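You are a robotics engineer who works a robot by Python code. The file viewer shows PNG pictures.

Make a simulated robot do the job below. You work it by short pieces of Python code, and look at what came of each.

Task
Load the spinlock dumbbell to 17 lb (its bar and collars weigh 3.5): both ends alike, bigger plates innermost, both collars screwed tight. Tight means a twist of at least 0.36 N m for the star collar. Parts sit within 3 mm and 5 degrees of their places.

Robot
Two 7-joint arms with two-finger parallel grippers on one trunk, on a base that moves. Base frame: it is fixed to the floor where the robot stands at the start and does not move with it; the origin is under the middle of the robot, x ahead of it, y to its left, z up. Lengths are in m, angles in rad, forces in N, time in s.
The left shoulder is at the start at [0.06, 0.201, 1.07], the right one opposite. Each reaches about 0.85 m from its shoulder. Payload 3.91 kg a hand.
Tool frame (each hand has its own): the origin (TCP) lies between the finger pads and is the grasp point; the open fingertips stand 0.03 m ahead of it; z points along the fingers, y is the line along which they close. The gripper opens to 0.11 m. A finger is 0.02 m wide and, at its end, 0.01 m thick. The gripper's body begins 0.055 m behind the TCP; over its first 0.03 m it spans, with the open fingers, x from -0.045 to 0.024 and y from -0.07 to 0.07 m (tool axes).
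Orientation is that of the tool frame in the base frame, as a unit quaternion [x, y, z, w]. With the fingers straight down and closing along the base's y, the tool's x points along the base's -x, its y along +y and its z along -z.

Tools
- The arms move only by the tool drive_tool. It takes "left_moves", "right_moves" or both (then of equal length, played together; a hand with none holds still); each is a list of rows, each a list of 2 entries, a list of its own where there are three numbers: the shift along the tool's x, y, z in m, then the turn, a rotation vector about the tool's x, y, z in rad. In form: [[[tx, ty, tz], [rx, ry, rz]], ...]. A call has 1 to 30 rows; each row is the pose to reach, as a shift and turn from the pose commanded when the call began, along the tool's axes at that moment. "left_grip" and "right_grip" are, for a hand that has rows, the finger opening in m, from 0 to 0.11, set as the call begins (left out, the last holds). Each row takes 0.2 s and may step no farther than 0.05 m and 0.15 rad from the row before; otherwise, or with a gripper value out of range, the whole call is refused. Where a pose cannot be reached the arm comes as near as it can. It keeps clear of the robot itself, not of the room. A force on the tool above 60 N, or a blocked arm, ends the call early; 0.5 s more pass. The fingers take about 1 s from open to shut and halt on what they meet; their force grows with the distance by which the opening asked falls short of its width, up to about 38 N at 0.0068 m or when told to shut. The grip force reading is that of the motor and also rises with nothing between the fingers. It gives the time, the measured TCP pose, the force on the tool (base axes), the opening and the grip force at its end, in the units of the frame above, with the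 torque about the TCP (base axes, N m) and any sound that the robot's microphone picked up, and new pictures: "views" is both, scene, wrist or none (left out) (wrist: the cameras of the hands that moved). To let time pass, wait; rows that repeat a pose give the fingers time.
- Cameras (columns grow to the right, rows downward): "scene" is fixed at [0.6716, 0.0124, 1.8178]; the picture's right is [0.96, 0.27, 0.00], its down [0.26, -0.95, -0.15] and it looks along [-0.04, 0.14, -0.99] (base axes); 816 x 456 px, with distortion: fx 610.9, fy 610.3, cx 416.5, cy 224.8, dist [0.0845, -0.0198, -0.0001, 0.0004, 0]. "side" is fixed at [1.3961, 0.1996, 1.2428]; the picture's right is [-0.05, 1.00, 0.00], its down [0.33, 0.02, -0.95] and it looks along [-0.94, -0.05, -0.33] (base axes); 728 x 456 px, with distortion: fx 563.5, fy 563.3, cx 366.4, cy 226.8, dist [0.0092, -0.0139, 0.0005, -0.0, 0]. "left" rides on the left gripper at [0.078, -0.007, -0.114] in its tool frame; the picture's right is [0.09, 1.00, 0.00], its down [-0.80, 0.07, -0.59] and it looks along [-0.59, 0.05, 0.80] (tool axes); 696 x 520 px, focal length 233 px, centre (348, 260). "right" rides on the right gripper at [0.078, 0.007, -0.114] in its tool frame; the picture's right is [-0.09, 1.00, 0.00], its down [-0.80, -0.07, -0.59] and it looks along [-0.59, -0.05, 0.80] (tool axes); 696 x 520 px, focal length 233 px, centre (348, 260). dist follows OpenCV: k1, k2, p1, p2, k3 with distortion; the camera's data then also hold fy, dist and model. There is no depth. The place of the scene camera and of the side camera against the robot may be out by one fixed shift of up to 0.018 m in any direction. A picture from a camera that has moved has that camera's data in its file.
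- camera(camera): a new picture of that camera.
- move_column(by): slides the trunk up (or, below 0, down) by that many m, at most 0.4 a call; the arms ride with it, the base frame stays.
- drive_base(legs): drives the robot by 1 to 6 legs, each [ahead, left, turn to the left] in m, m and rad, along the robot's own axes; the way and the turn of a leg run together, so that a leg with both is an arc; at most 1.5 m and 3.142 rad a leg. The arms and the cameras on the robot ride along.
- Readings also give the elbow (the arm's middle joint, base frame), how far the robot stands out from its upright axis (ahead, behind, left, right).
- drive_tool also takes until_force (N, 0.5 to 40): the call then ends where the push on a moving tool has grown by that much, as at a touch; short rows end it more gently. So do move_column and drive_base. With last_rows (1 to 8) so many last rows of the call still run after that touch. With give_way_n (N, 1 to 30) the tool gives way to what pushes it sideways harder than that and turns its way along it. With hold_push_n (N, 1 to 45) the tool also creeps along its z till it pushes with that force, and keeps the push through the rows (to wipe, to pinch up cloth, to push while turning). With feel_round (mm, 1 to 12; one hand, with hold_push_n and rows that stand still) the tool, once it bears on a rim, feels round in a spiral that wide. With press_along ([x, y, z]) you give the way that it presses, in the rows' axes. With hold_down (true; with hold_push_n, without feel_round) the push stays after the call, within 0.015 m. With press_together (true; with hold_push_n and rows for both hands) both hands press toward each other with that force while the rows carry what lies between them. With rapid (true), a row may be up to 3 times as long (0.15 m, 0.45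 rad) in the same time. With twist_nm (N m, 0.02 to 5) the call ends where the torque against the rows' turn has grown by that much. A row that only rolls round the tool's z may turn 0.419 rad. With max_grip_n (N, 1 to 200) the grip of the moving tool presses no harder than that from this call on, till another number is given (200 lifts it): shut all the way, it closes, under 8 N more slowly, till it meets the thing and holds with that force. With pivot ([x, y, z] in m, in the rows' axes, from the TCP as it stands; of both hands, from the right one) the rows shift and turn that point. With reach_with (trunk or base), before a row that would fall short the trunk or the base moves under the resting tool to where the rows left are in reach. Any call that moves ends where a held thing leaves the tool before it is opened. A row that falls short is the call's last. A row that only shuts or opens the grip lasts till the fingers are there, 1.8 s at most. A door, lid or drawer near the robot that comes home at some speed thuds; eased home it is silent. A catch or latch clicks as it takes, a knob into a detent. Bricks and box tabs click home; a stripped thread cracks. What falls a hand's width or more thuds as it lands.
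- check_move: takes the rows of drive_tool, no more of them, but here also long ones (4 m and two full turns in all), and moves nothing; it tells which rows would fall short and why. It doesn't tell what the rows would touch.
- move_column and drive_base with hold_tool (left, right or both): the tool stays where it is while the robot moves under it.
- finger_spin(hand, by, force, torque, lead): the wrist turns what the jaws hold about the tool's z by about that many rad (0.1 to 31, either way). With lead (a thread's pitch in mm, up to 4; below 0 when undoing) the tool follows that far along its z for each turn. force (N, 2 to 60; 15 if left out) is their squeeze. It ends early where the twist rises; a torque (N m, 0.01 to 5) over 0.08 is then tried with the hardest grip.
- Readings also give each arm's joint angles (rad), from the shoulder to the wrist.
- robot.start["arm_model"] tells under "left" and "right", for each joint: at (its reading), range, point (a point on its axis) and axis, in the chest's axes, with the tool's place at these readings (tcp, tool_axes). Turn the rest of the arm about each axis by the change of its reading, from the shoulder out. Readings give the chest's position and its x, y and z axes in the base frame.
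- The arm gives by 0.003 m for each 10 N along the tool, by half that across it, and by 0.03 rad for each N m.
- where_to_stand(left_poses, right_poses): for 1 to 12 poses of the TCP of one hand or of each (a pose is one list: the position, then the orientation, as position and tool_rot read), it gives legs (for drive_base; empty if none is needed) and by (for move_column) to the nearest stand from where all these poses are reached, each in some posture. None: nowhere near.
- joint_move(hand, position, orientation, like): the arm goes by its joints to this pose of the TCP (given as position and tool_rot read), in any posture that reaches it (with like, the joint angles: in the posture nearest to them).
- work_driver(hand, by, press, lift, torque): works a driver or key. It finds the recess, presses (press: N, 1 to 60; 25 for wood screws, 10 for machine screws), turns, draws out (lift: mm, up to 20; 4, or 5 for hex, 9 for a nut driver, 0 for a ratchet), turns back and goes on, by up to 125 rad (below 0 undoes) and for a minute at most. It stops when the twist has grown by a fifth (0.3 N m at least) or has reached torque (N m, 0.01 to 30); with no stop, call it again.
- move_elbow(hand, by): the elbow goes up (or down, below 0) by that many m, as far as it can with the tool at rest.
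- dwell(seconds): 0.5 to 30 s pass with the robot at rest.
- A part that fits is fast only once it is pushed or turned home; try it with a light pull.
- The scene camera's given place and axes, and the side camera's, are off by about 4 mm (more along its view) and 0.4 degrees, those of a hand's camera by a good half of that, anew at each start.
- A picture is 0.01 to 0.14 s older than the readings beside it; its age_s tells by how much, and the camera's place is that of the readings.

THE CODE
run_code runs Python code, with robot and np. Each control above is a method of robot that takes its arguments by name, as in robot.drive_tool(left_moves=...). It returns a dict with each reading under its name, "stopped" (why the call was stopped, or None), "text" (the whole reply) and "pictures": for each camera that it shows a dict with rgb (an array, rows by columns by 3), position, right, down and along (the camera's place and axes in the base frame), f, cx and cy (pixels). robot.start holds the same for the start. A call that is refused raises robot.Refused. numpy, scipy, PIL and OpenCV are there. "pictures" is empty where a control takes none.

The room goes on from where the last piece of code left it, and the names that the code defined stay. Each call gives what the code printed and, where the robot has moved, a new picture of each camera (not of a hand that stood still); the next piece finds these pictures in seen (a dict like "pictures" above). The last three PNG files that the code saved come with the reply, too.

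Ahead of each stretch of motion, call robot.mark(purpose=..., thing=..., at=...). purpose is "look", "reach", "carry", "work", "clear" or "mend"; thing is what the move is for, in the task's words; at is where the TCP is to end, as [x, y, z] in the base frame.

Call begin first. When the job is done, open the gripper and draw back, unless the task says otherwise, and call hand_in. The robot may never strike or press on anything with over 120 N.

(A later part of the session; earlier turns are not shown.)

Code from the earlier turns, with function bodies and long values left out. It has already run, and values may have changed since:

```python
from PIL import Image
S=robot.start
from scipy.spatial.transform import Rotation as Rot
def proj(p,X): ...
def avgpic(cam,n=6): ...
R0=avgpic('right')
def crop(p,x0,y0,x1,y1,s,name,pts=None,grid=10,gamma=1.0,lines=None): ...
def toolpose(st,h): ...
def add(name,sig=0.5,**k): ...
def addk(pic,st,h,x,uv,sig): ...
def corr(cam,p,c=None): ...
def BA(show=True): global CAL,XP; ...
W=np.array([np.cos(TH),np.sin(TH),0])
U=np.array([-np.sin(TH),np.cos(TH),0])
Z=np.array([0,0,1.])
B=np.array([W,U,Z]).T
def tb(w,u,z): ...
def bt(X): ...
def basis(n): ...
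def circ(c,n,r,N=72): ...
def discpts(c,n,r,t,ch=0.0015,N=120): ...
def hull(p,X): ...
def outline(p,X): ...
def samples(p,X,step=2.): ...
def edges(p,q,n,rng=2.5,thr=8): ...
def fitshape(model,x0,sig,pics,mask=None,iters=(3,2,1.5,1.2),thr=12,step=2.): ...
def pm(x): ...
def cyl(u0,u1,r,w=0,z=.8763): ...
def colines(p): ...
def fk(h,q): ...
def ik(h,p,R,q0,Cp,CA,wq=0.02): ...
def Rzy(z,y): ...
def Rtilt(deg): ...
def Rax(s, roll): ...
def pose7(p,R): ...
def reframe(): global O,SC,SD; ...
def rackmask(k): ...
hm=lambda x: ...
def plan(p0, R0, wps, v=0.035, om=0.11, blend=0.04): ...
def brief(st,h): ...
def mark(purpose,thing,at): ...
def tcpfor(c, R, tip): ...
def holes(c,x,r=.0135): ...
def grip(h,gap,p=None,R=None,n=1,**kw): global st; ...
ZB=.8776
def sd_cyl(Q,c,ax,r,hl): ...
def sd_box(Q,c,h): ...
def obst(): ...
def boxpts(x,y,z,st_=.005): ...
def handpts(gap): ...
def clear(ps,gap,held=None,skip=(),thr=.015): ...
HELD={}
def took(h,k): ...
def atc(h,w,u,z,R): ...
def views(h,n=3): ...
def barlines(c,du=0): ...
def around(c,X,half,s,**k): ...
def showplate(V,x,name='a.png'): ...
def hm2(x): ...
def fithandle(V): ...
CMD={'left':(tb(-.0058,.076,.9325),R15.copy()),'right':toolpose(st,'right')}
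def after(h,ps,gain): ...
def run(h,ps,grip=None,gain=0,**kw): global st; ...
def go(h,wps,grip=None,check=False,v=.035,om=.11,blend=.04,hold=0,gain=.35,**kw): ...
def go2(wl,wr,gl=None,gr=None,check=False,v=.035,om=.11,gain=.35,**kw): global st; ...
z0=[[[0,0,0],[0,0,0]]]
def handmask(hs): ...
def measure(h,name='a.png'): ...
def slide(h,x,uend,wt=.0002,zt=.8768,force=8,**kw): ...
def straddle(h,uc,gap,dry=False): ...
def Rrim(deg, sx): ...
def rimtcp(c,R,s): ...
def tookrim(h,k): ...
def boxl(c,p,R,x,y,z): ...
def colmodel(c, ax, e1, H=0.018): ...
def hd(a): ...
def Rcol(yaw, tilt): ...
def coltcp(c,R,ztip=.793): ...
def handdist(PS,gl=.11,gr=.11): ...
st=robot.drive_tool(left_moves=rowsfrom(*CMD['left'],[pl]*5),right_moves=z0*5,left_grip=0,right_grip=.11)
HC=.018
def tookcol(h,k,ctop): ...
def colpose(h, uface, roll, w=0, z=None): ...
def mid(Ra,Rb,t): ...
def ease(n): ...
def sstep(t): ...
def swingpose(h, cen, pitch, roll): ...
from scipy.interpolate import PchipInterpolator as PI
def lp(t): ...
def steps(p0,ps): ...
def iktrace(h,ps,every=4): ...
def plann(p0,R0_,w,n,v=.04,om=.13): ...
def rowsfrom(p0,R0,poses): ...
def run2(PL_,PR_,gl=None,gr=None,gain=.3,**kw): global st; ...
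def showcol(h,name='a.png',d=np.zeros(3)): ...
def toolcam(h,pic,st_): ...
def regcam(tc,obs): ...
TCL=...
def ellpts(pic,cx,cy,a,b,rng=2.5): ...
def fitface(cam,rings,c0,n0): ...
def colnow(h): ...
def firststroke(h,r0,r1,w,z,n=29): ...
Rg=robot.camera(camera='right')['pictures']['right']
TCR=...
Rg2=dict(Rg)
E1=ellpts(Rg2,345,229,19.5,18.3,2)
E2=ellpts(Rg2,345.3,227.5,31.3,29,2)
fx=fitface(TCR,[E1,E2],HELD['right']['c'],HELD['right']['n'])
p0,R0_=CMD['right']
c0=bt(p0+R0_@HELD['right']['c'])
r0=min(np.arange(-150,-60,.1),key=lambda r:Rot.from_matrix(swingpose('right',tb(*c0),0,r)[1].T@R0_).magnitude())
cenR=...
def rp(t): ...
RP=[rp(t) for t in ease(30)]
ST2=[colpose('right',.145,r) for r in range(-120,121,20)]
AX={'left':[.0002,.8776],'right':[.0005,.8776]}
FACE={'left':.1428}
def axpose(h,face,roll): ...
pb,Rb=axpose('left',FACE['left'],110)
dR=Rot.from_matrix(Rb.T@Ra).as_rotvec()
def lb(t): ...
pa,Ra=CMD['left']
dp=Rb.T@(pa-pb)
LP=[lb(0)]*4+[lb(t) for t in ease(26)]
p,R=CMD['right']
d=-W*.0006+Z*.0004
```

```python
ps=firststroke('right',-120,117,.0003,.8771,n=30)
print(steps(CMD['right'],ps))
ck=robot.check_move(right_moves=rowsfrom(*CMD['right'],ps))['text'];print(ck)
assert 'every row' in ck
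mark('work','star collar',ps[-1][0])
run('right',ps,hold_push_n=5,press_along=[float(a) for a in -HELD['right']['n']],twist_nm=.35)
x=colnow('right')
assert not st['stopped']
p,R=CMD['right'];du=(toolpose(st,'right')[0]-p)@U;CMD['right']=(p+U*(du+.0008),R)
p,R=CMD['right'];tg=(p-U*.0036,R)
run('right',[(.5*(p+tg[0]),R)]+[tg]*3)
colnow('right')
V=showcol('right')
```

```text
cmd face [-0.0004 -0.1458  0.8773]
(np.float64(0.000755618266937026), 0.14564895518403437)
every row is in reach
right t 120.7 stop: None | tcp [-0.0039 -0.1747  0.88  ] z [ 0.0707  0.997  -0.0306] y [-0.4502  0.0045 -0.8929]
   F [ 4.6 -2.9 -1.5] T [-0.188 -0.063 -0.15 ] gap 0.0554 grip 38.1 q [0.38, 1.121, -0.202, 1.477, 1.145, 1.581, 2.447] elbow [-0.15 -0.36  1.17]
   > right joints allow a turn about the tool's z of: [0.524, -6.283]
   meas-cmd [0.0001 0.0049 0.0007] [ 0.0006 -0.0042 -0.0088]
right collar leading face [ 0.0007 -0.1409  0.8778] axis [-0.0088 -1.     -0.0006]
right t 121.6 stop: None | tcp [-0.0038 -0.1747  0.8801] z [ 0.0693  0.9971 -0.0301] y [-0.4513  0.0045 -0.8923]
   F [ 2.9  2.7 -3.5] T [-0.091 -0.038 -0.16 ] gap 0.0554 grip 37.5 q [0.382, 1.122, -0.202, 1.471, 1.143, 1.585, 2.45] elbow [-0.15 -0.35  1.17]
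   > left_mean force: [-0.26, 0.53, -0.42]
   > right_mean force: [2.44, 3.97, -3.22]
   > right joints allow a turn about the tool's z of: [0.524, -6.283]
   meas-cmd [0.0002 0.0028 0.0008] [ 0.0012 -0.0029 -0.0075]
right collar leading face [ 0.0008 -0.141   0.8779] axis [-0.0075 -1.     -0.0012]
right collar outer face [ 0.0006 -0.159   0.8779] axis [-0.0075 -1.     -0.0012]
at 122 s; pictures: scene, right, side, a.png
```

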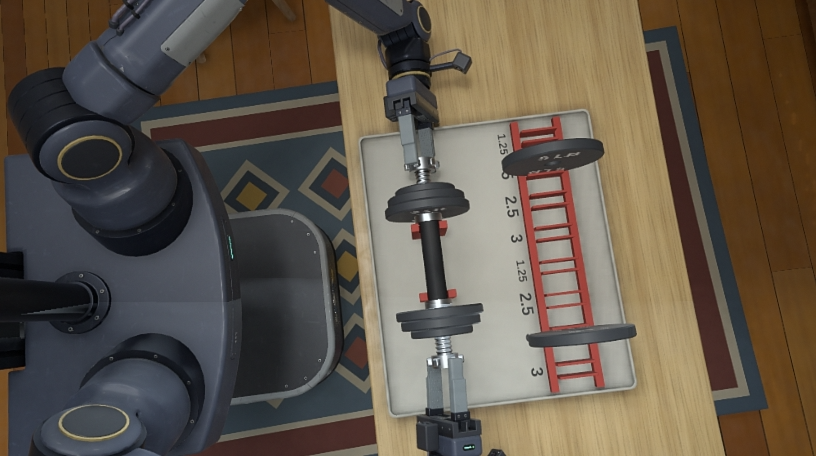

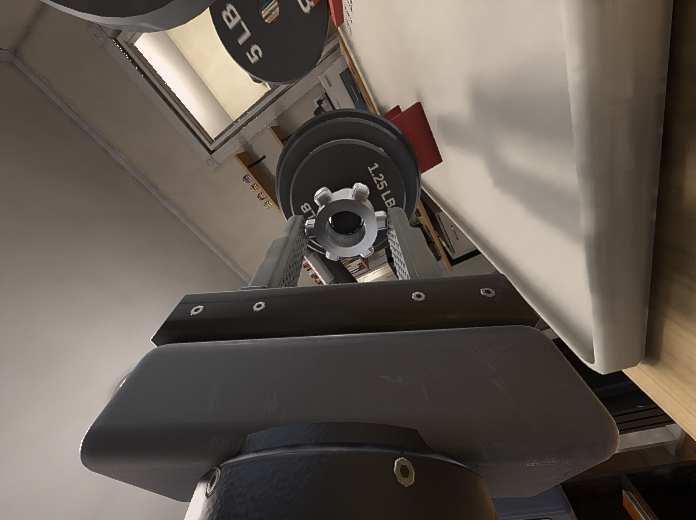

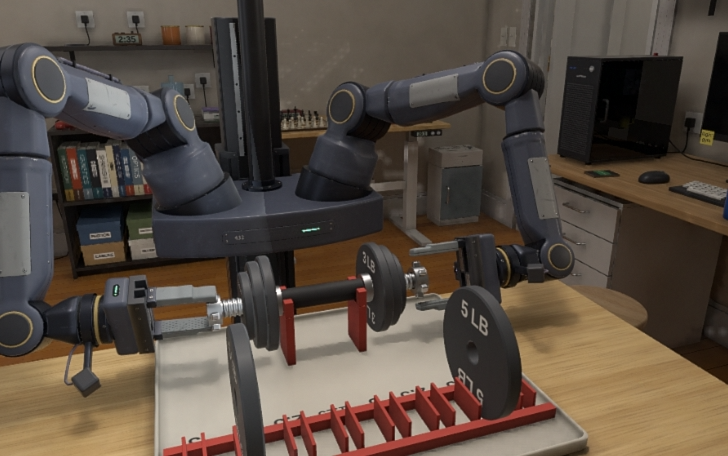

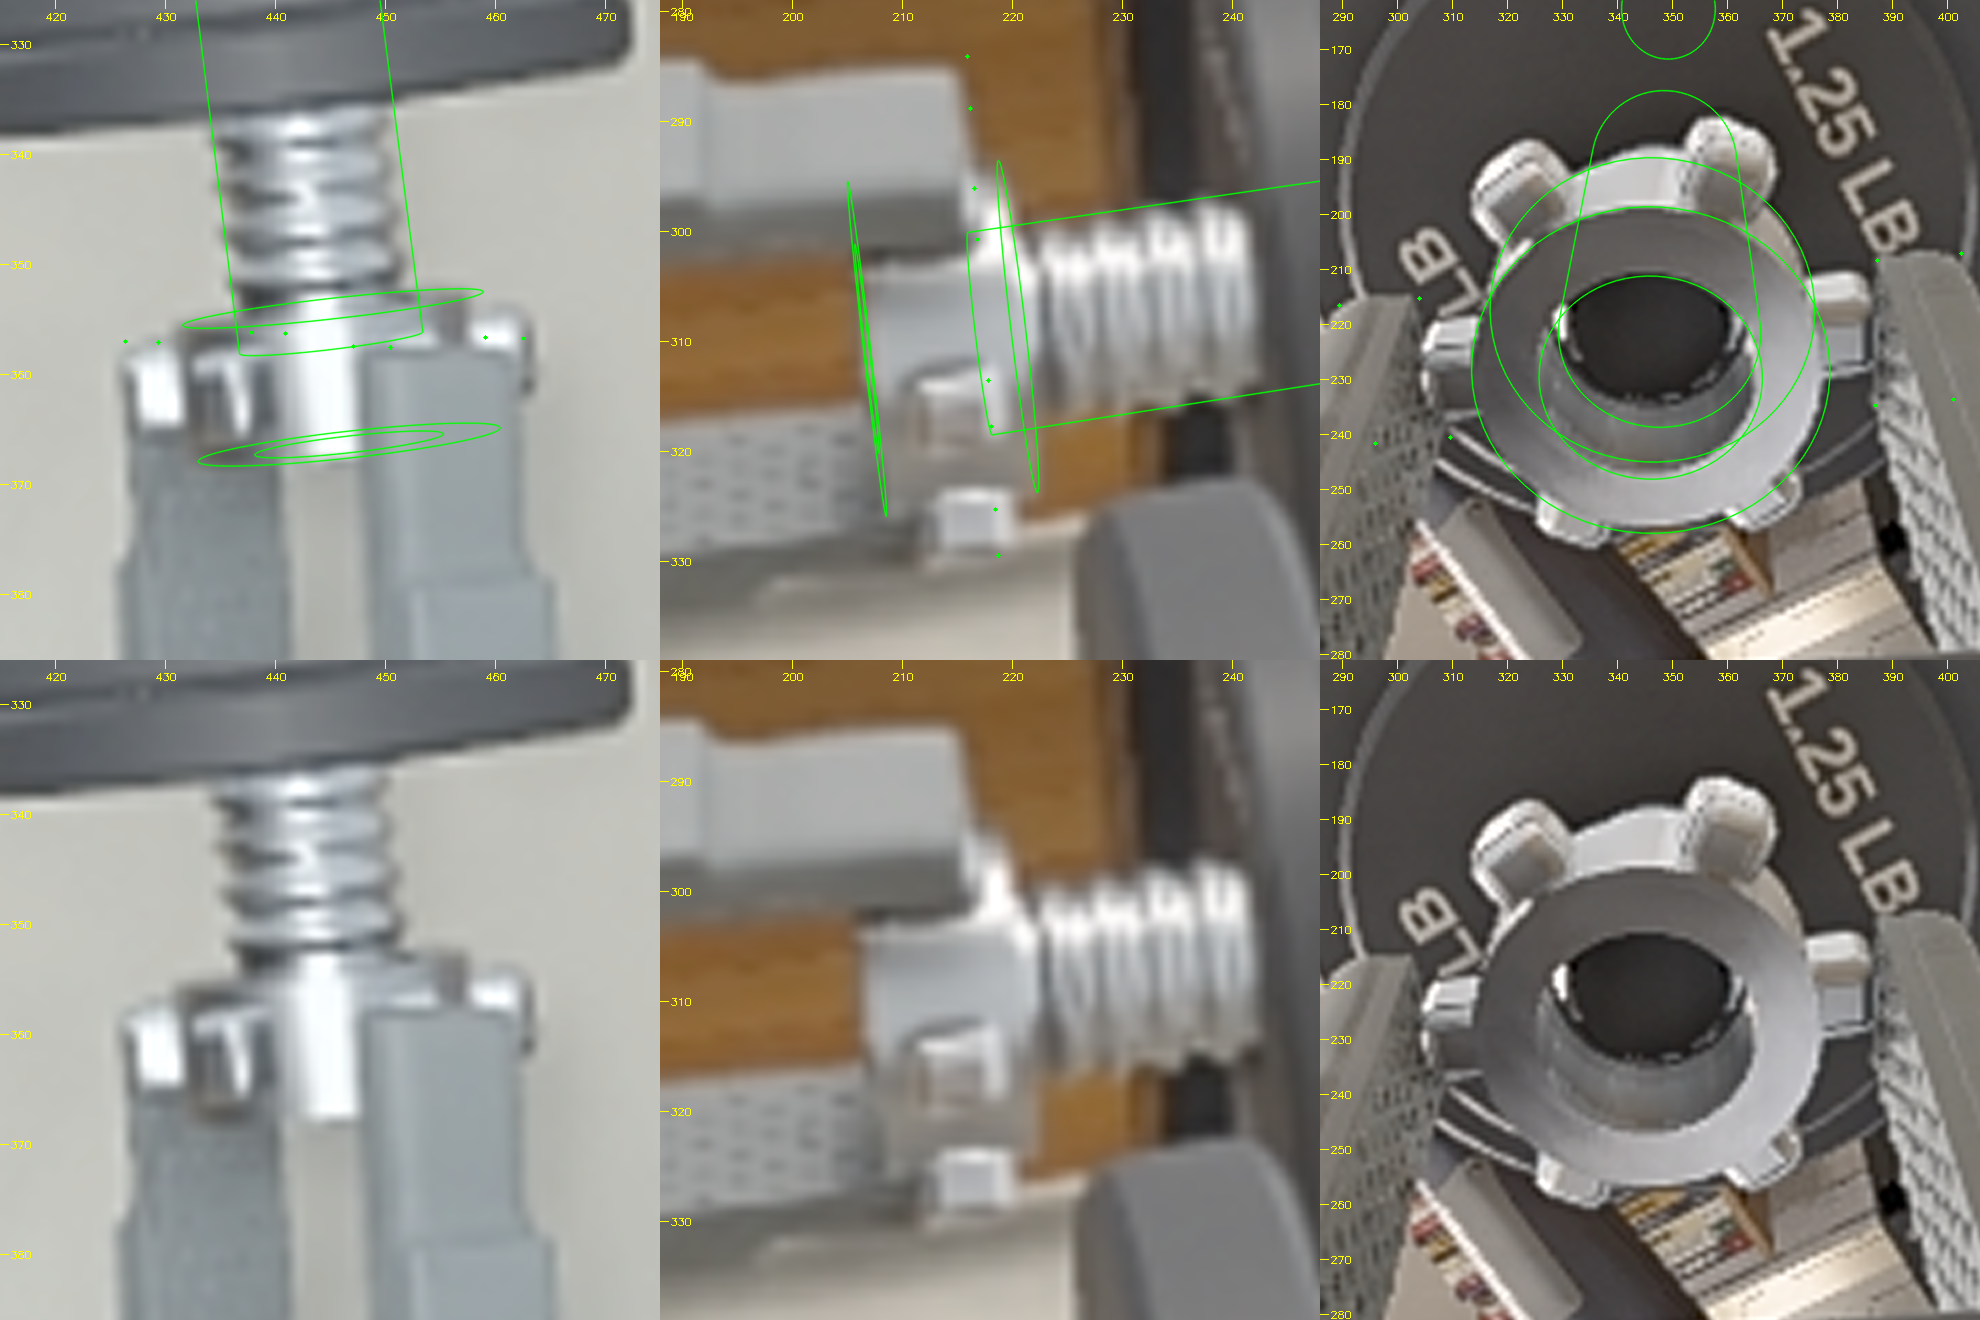

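```python
Lp=robot.camera(camera='left')['pictures']['left']
fitface(TCL,[ellpts(Lp,351,238.5,19.7,17),ellpts(Lp,351,237,31.5,27)],np.array([0,0,.015]),np.array([0,0,-1.]))
LEAD=.00635
FACE={'left':.1425,'right':.1412};ROLL={'left':-70.,'right':117.}
AX={'left':[.0002,.8776],'right':[.0005,.8773]}
p,R=CMD['left'];CMD['left']=(p-U*.0008,R)
p,R=CMD['right'];CMD['right']=(p+U*.001,R)
def turnposes(h,r1,n):
    s=1 if h=='left' else -1;p,R=CMD[h];d=r1-ROLL[h]
    return [(p-U*s*LEAD*d/360*t,R@Rot.from_rotvec([0,0,np.radians(d*t)]).as_matrix()) for t in ease(n)]
def backposes(h,r1,n):
    pa,Ra=CMD[h];pb,Rb=axpose(h,FACE[h],ROLL[h]);dR=Rot.from_matrix(Ra@Rb.T).as_rotvec();o=[]
    for t in ease(n):
        p,R=axpose(h,FACE[h],ROLL[h]+(r1-ROLL[h])*t);o.append((p+(pa-pb)*(1-t),Rot.from_rotvec(dR*(1-t)).as_matrix()@R))
    return o
def rollof(h,R=None):
    s=1 if h=='left' else -1;R=toolpose(st,h)[1] if R is None else R;M=Rax(s,0).T@R;return float(np.degrees(np.arctan2(M[1,0],M[0,0])))
def short(h):
    p,R=toolpose(st,h)
    print(h,'t',st['t'],'roll %.1f'%rollof(h),'tcp',bt(p),'cmd',bt(CMD[h][0]),'z',(B.T@R[:,2])[[0,2]],'F',(B.T@np.array(st[h+'_wrist_force'])).round(1),'T',(B.T@np.array(st[h+'_ft_torque'])).round(2),'gap',st[h+'_finger_gap'],'face %.4f'%FACE[h])
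def extra():
    for l in st['text'].split('\n'):
        if not l.startswith(('t:','left_','right_','trunk','robot x','stands','chest','left joints','right joints')):print('   >',l)
def stroke(h,r1,rb,n=14,twist=.3):
    global st
    o='right' if h=='left' else 'left'
    P_={h:[CMD[h]]*4+turnposes(h,r1,n),o:[CMD[o]]*4+backposes(o,rb,n)}
    A={k+'_moves':rowsfrom(*CMD[k],P_[k]) for k in P_}
    for k in A:A[k][:4]=z0*4
    A[h+'_grip']=0;A[o+'_grip']=.071
    try: st=robot.drive_tool(**A,twist_nm=twist)
    except robot.Refused as e:
        print('refused:',str(e)[:150]);st=robot.drive_tool(**A,twist_nm=twist,rapid=True)
    extra()
    if st['stopped']:
        for k in P_:after(k,P_[k],0)
    else:
        for k in P_:CMD[k]=P_[k][-1]
    r=rollof(h,CMD[h][1]);FACE[h]-=LEAD*(r-ROLL[h])/360;ROLL[h]=r;ROLL[o]=rollof(o,CMD[o][1])
    short(h);short(o)
mark('work','star collars',axpose('left',.1125,0)[0])
stroke('left',120,-122)
```

```text
face [ 0.0032 -0.0003  0.0146  0.0023 -0.0034  0.0124  0.0197] tilt 0.13304697104616933 0.15875798015993958
left t 127.1 roll 120.6 tcp [0.0014 0.1733 0.8785] cmd [0.0005 0.1725 0.8776] z [0.0035 0.0065] F [3.1 0.4 1.2] T [-0.02  0.05  0.21] gap 0.0553 face 0.1391
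right t 127.1 roll -122.2 tcp [-0.0006 -0.1752  0.877 ] cmd [ 0.0005 -0.1757  0.8773] z [0.0031 0.002 ] F [-0.2 -0.1 -0.6] T [ 0.01 -0.    0.01] gap 0.0714 face 0.1412
at 127 s; pictures: scene, right, left, side
```

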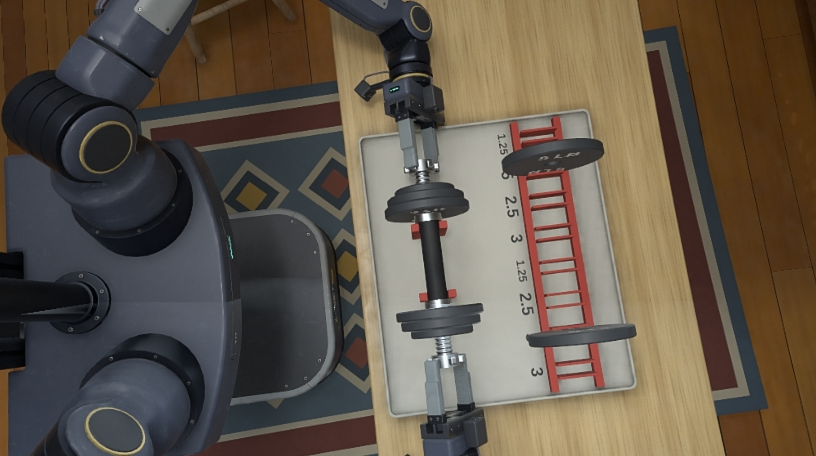

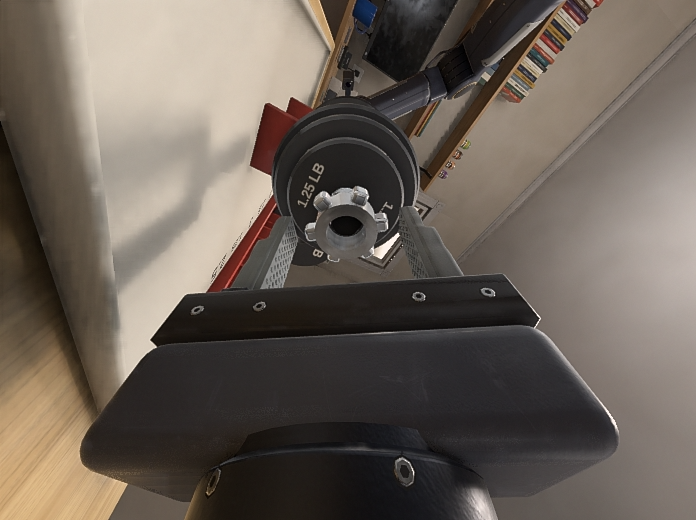

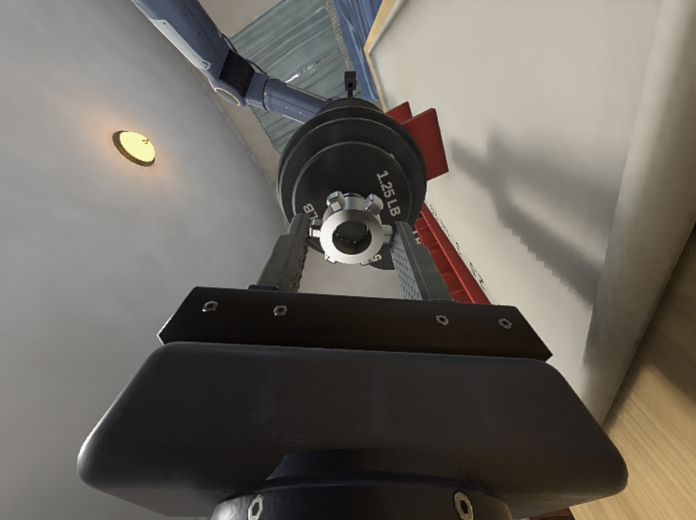

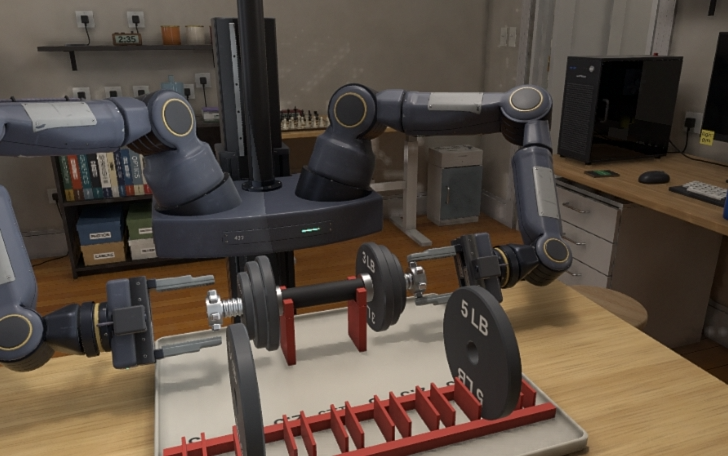

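```python
AX['left']=[.0008,.8778]
def ok():
    assert not st['stopped']
    for h in('left','right'): assert np.linalg.norm(st[h+'_wrist_force'])<12
stroke('right',121,-120);ok()
stroke('left',120,-121);ok()
stroke('right',120,-120);ok()
def look(name='a.png'):
    sc=corr('scene',avgpic('scene',2));sd=corr('side',avgpic('side',2))
    o=[];o2=[]
    for h,s in(('left',1),('right',-1)):
        L=lambda c:[proj(c,circ(tb(0,s*(FACE[h]+a),.8772),U,.02)) for a in(0,HC)]
        o.append(np.hstack([around(sc,tb(0,s*.115,ZB),40,7,gamma=.7,pts=np.vstack(L(sc))[::6]),around(sd,tb(0,s*.115,ZB),40,7,gamma=.7,pts=np.vstack(L(sd))[::6]),crop(robot.camera(camera=h)['pictures'][h],278,150,418,290,4,None,gamma=.7)]))
    Image.fromarray(np.vstack(o)).save(name)
look()
```

```text
right t 132.2 roll 120.7 tcp [-0.0001 -0.1705  0.8776] cmd [ 0.0005 -0.1714  0.8773] z [-0.0004 -0.0044] F [ 1.2  1.7 -0.6] T [-0.08 -0.1   0.  ] gap 0.0553 face 0.1369
left t 132.2 roll -119.9 tcp [-0.0002  0.174   0.8775] cmd [0.0008 0.1736 0.8778] z [-0.0034  0.004 ] F [-0.8  0.7 -0.1] T [-0.   -0.01  0.02] gap 0.0709 face 0.1391
left t 136.7 roll 120.6 tcp [0.0018 0.1694 0.8778] cmd [0.0008 0.1694 0.8778] z [-0.0003  0.0037] F [ 3.8 -0.9  0.5] T [-0.02  0.05 -0.05] gap 0.0552 face 0.1349
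right t 136.7 roll -121.4 tcp [-0.0001 -0.1714  0.8783] cmd [ 0.0005 -0.1714  0.8773] z [-0.001   0.0034] F [ 0.1 -0.6  0.8] T [-0.04 -0.01 -0.01] gap 0.0714 face 0.1369
right t 141.1 roll 119.9 tcp [ 0.0006 -0.1656  0.8779] cmd [ 0.0005 -0.1672  0.8773] z [ 0.0034 -0.004 ] F [3.2 3.  0.1] T [-0.02 -0.06 -0.18] gap 0.0552 face 0.1327
left t 141.1 roll -120.1 tcp [0.001  0.1693 0.8776] cmd [0.0008 0.1694 0.8778] z [-0.0018 -0.0019] F [ 0.4 -0.6 -0.6] T [-0.03  0.    0.01] gap 0.0717 face 0.1349
at 141 s; pictures: scene, right, left, side, a.png
```

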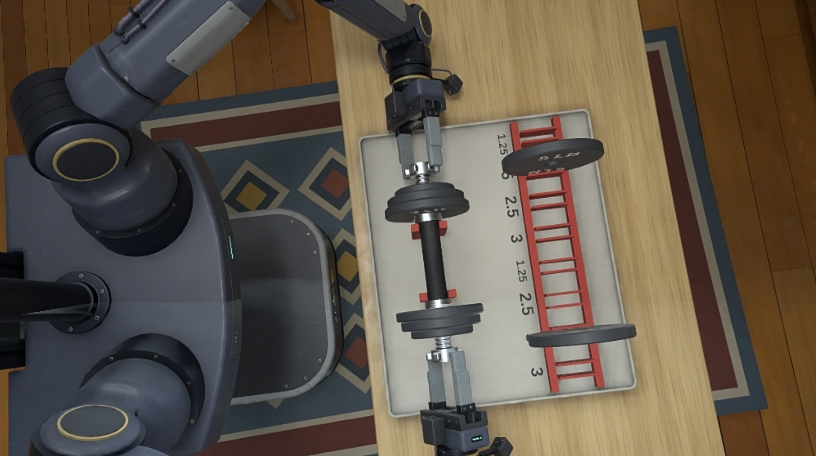

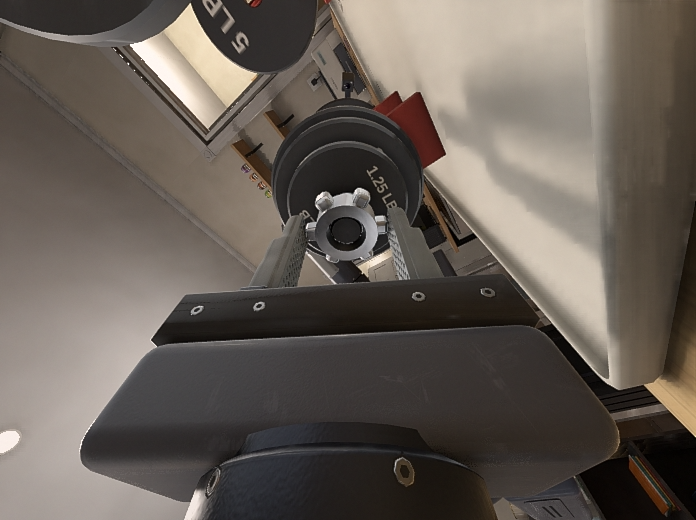

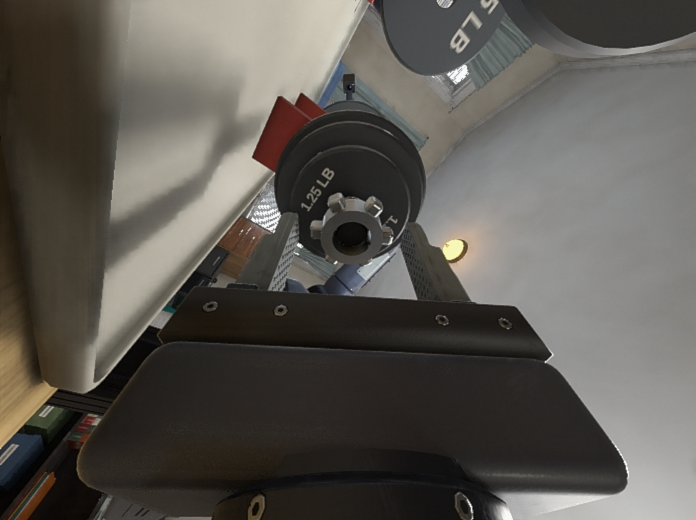

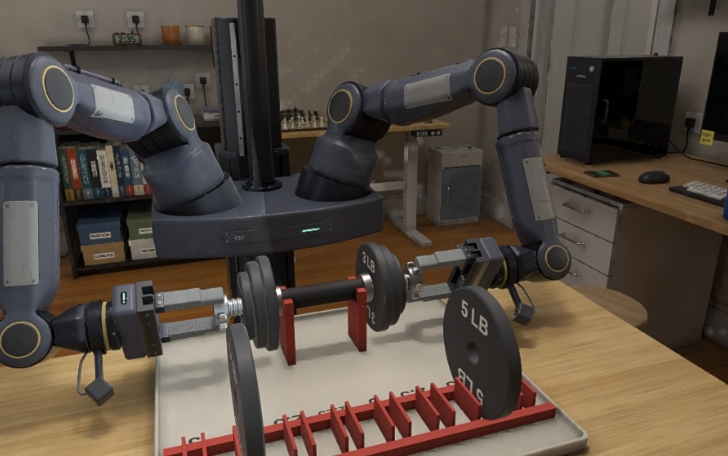

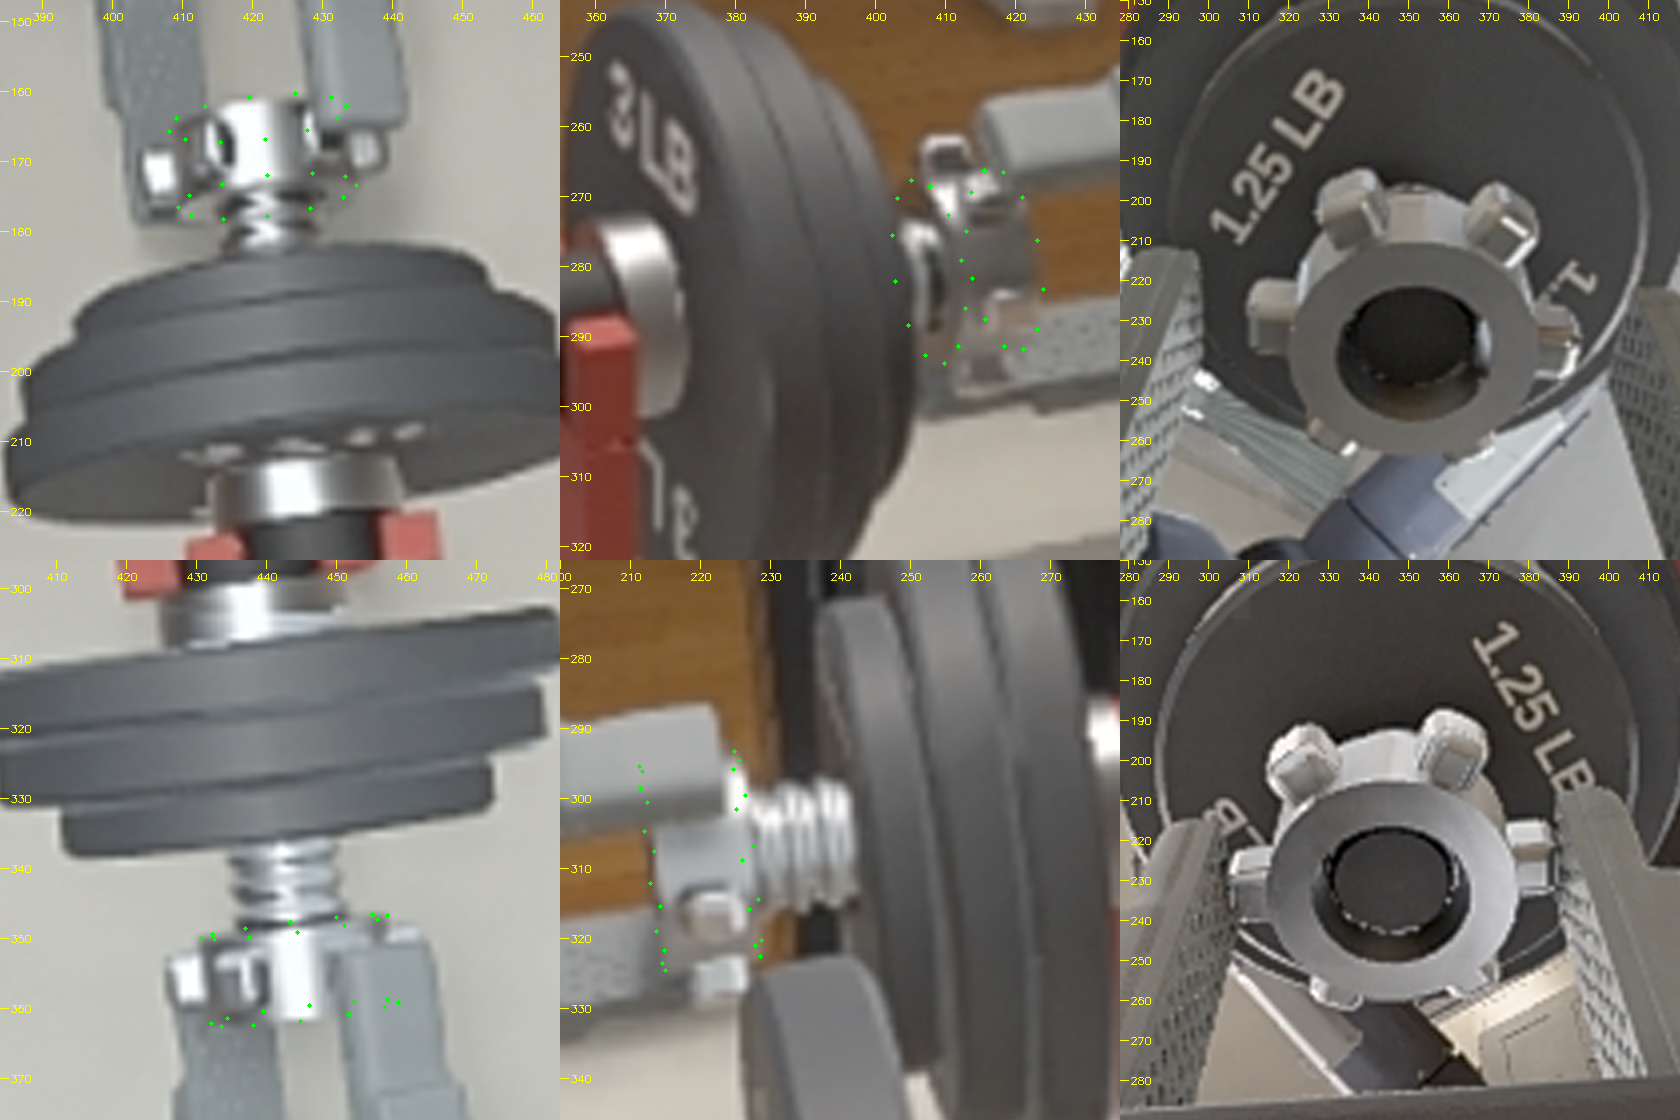

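```python
AX['left']=[.0011,.8778];AX['right']=[.0008,.8773]
for i in range(4):
    stroke('left',120,-120);ok()
    stroke('right',120,-120);ok()
look()
```

```text
left t 146.1 roll 120.0 tcp [-0.0001  0.1656  0.8777] cmd [0.0008 0.1652 0.8778] z [ 0.0017 -0.0006] F [ 1.2  2.4 -0.1] T [0.02 0.04 0.03] gap 0.0554 face 0.1307
right t 146.1 roll -120.2 tcp [-0.0004 -0.1661  0.879 ] cmd [ 0.0008 -0.1672  0.8773] z [-0.     -0.0012] F [-0.2 -0.2 -0.3] T [-0.03  0.03 -0.03] gap 0.0714 face 0.1327
right t 151.2 roll 119.7 tcp [ 0.0005 -0.1622  0.8779] cmd [ 0.0008 -0.1629  0.8773] z [ 0.0027 -0.0012] F [0.6 0.3 0. ] T [ 0.03 -0.01 -0.01] gap 0.0556 face 0.1284
left t 151.2 roll -119.9 tcp [-0.0004  0.1639  0.8777] cmd [0.0011 0.1652 0.8778] z [-0.003  -0.0007] F [ 0.2  0.3 -0.3] T [0.02 0.   0.01] gap 0.0709 face 0.1307
left t 155.7 roll 120.2 tcp [0.0018 0.1621 0.8782] cmd [0.0011 0.1609 0.8778] z [0.     0.0012] F [ 3.2 -1.5  1. ] T [ 0.05  0.03 -0.01] gap 0.0552 face 0.1264
right t 155.7 roll -120.3 tcp [-0.0001 -0.1621  0.8787] cmd [ 0.0008 -0.1629  0.8773] z [-0.0008  0.0015] F [0.2 0.  0.1] T [0.02 0.   0.  ] gap 0.0713 face 0.1284
right t 160.2 roll 120.1 tcp [-0.0001 -0.157   0.8778] cmd [ 0.0008 -0.1587  0.8773] z [0.0031 0.0012] F [-0.3  1.6  1.2] T [ 0.   -0.07 -0.04] gap 0.0552 face 0.1242
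left t 160.2 roll -120.1 tcp [0.0011 0.1615 0.8763] cmd [0.0011 0.1609 0.8778] z [0.0003 0.0007] F [ 0.  -0.7 -0.8] T [-0.04 -0.    0.  ] gap 0.0712 face 0.1264
left t 164.9 roll 120.4 tcp [-0.0006  0.1579  0.8782] cmd [0.0011 0.1567 0.8778] z [-0.006 -0.003] F [-3.4  2.8  1.5] T [0.06 0.04 0.01] gap 0.0552 face 0.1222
right t 164.9 roll -120.2 tcp [-0.0005 -0.1582  0.8779] cmd [ 0.0008 -0.1587  0.8773] z [0.0004 0.0035] F [ 0.7  0.4 -0.3] T [0.02 0.01 0.  ] gap 0.0712 face 0.1242
right t 170.3 roll 120.1 tcp [-0.0009 -0.1533  0.8776] cmd [ 0.0008 -0.1545  0.8773] z [-0.0036 -0.0013] F [-3.2  0.4  0.3] T [-0.12 -0.04 -0.01] gap 0.0553 face 0.1200
left t 170.3 roll -120.1 tcp [0.0007 0.1565 0.8781] cmd [0.0011 0.1567 0.8778] z [-0.0004 -0.002 ] F [0.2 0.2 0.9] T [-0.01 -0.02 -0.02] gap 0.0712 face 0.1222
left t 174.8 roll 120.1 tcp [-0.0011  0.1531  0.8777] cmd [0.0011 0.1525 0.8778] z [0.0002 0.0007] F [ 0.7 -2.3  1.7] T [0.06 0.03 0.05] gap 0.0553 face 0.1180
right t 174.8 roll -120.3 tcp [-0.0013 -0.153   0.8774] cmd [ 0.0008 -0.1545  0.8773] z [0.0012 0.0049] F [-0.6  0.5 -1. ] T [-0.03 -0.02 -0.01] gap 0.0715 face 0.1200
right t 179.3 roll 120.1 tcp [ 0.0006 -0.1498  0.8778] cmd [ 0.0008 -0.1502  0.8773] z [-0.0002  0.0007] F [-0.6  0.7  2.7] T [-0.16 -0.08  0.03] gap 0.0554 face 0.1157
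left t 179.3 roll -120.0 tcp [-0.0007  0.1528  0.8782] cmd [0.0011 0.1525 0.8778] z [-0.0036  0.0035] F [ 0.3 -0.4  0.1] T [ 0.01  0.03 -0.02] gap 0.0711 face 0.1180
at 179 s; pictures: scene, right, left, side, a.png
```

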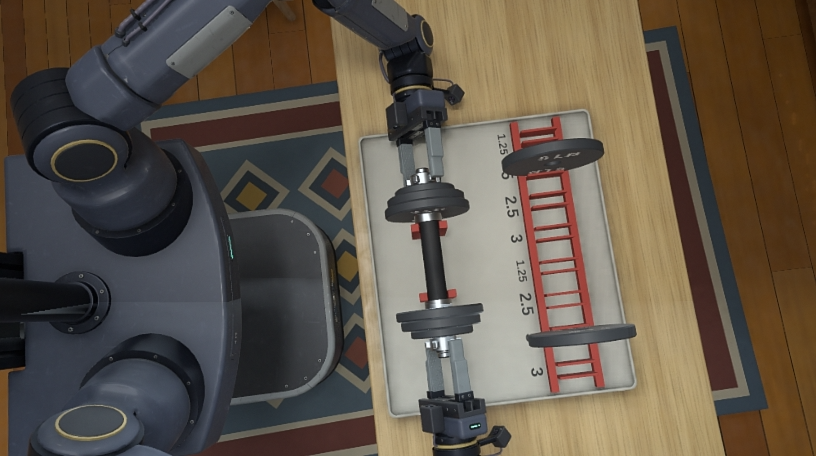

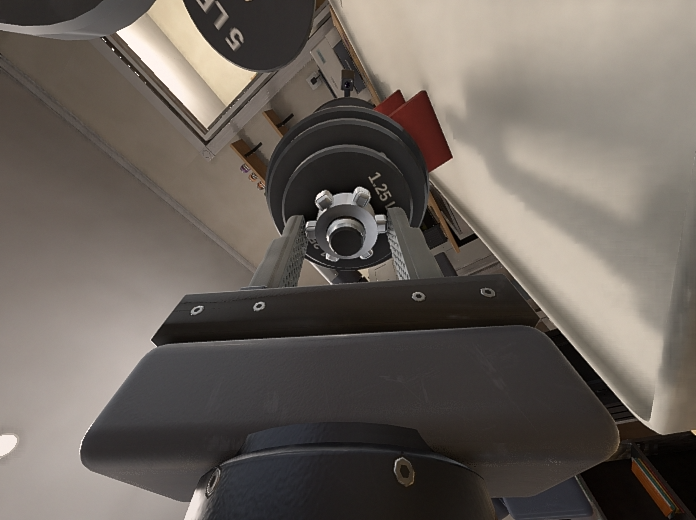

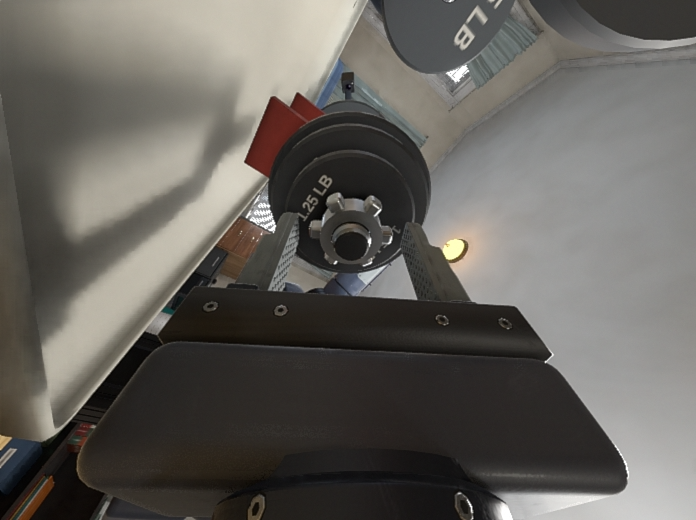

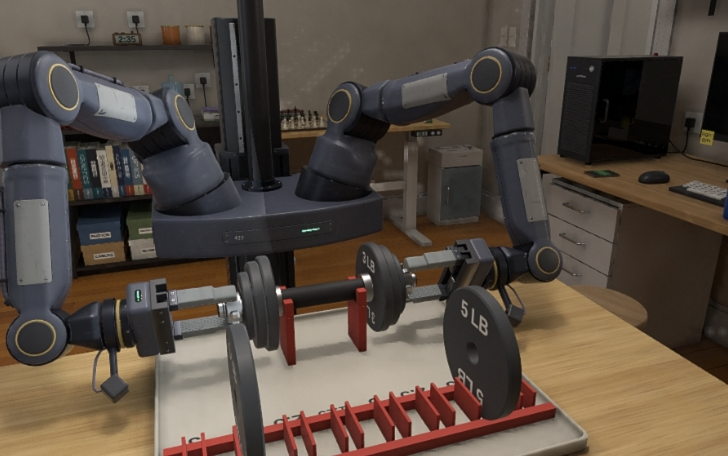

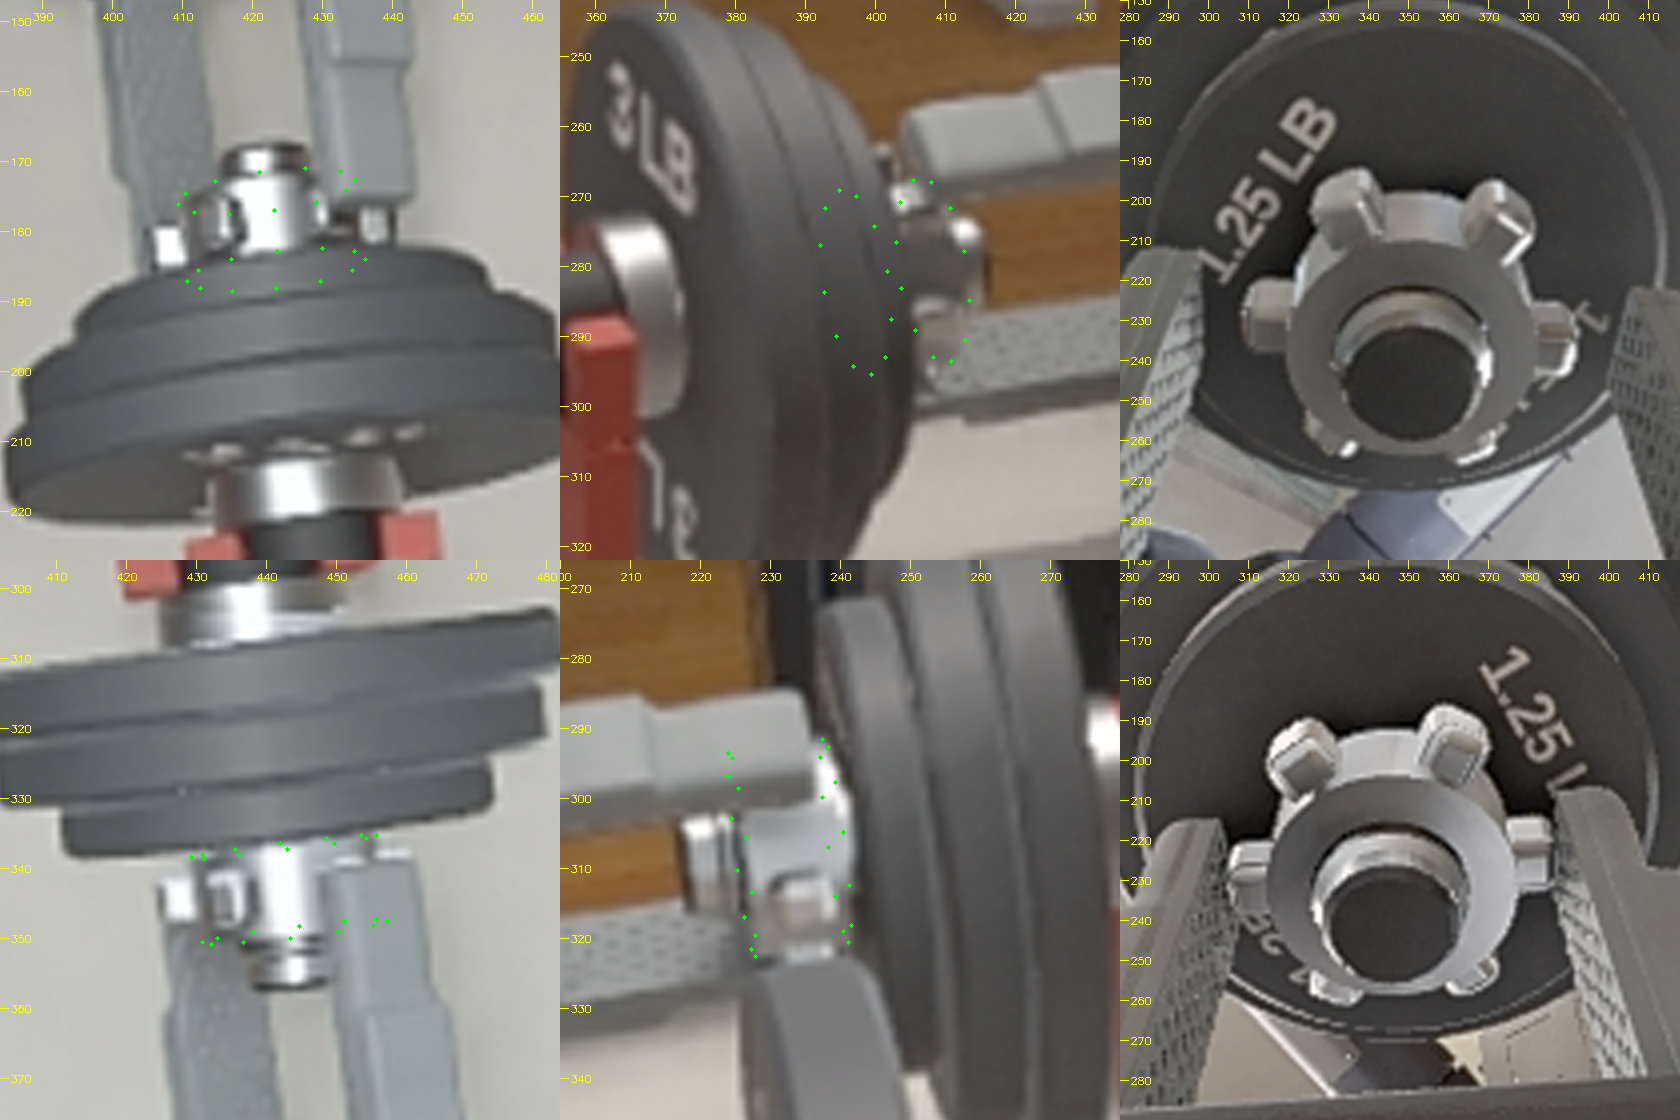

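```python
stroke('left',120,-120,n=16,twist=.2)
look()
```

```text
> stopped in row 19 (left hand): the torque grew by the amount asked; the commanded pose is now the measured one
   meas-cmd [0.0001 0.0004 0.    ] [ 0.0039 -0.0019 -0.0015]
   meas-cmd [0.0002 0.0006 0.0002] [ 0.0038 -0.0033  0.0016]
left t 183.8 roll 82.6 tcp [0.0012 0.1493 0.8778] cmd [0.0011 0.1489 0.8778] z [-0.0015 -0.0039] F [ 2.9 -0.6  1.5] T [-0.06 -0.29 -0.04] gap 0.0556 face 0.1144
right t 183.8 roll -82.3 tcp [ 0.001  -0.1497  0.8775] cmd [ 0.0008 -0.1502  0.8773] z [-0.0016  0.0038] F [-0.1  0.5 -0.2] T [-0.   -0.03  0.  ] gap 0.0715 face 0.1157
at 184 s; pictures: scene, right, left, side, a.png
```

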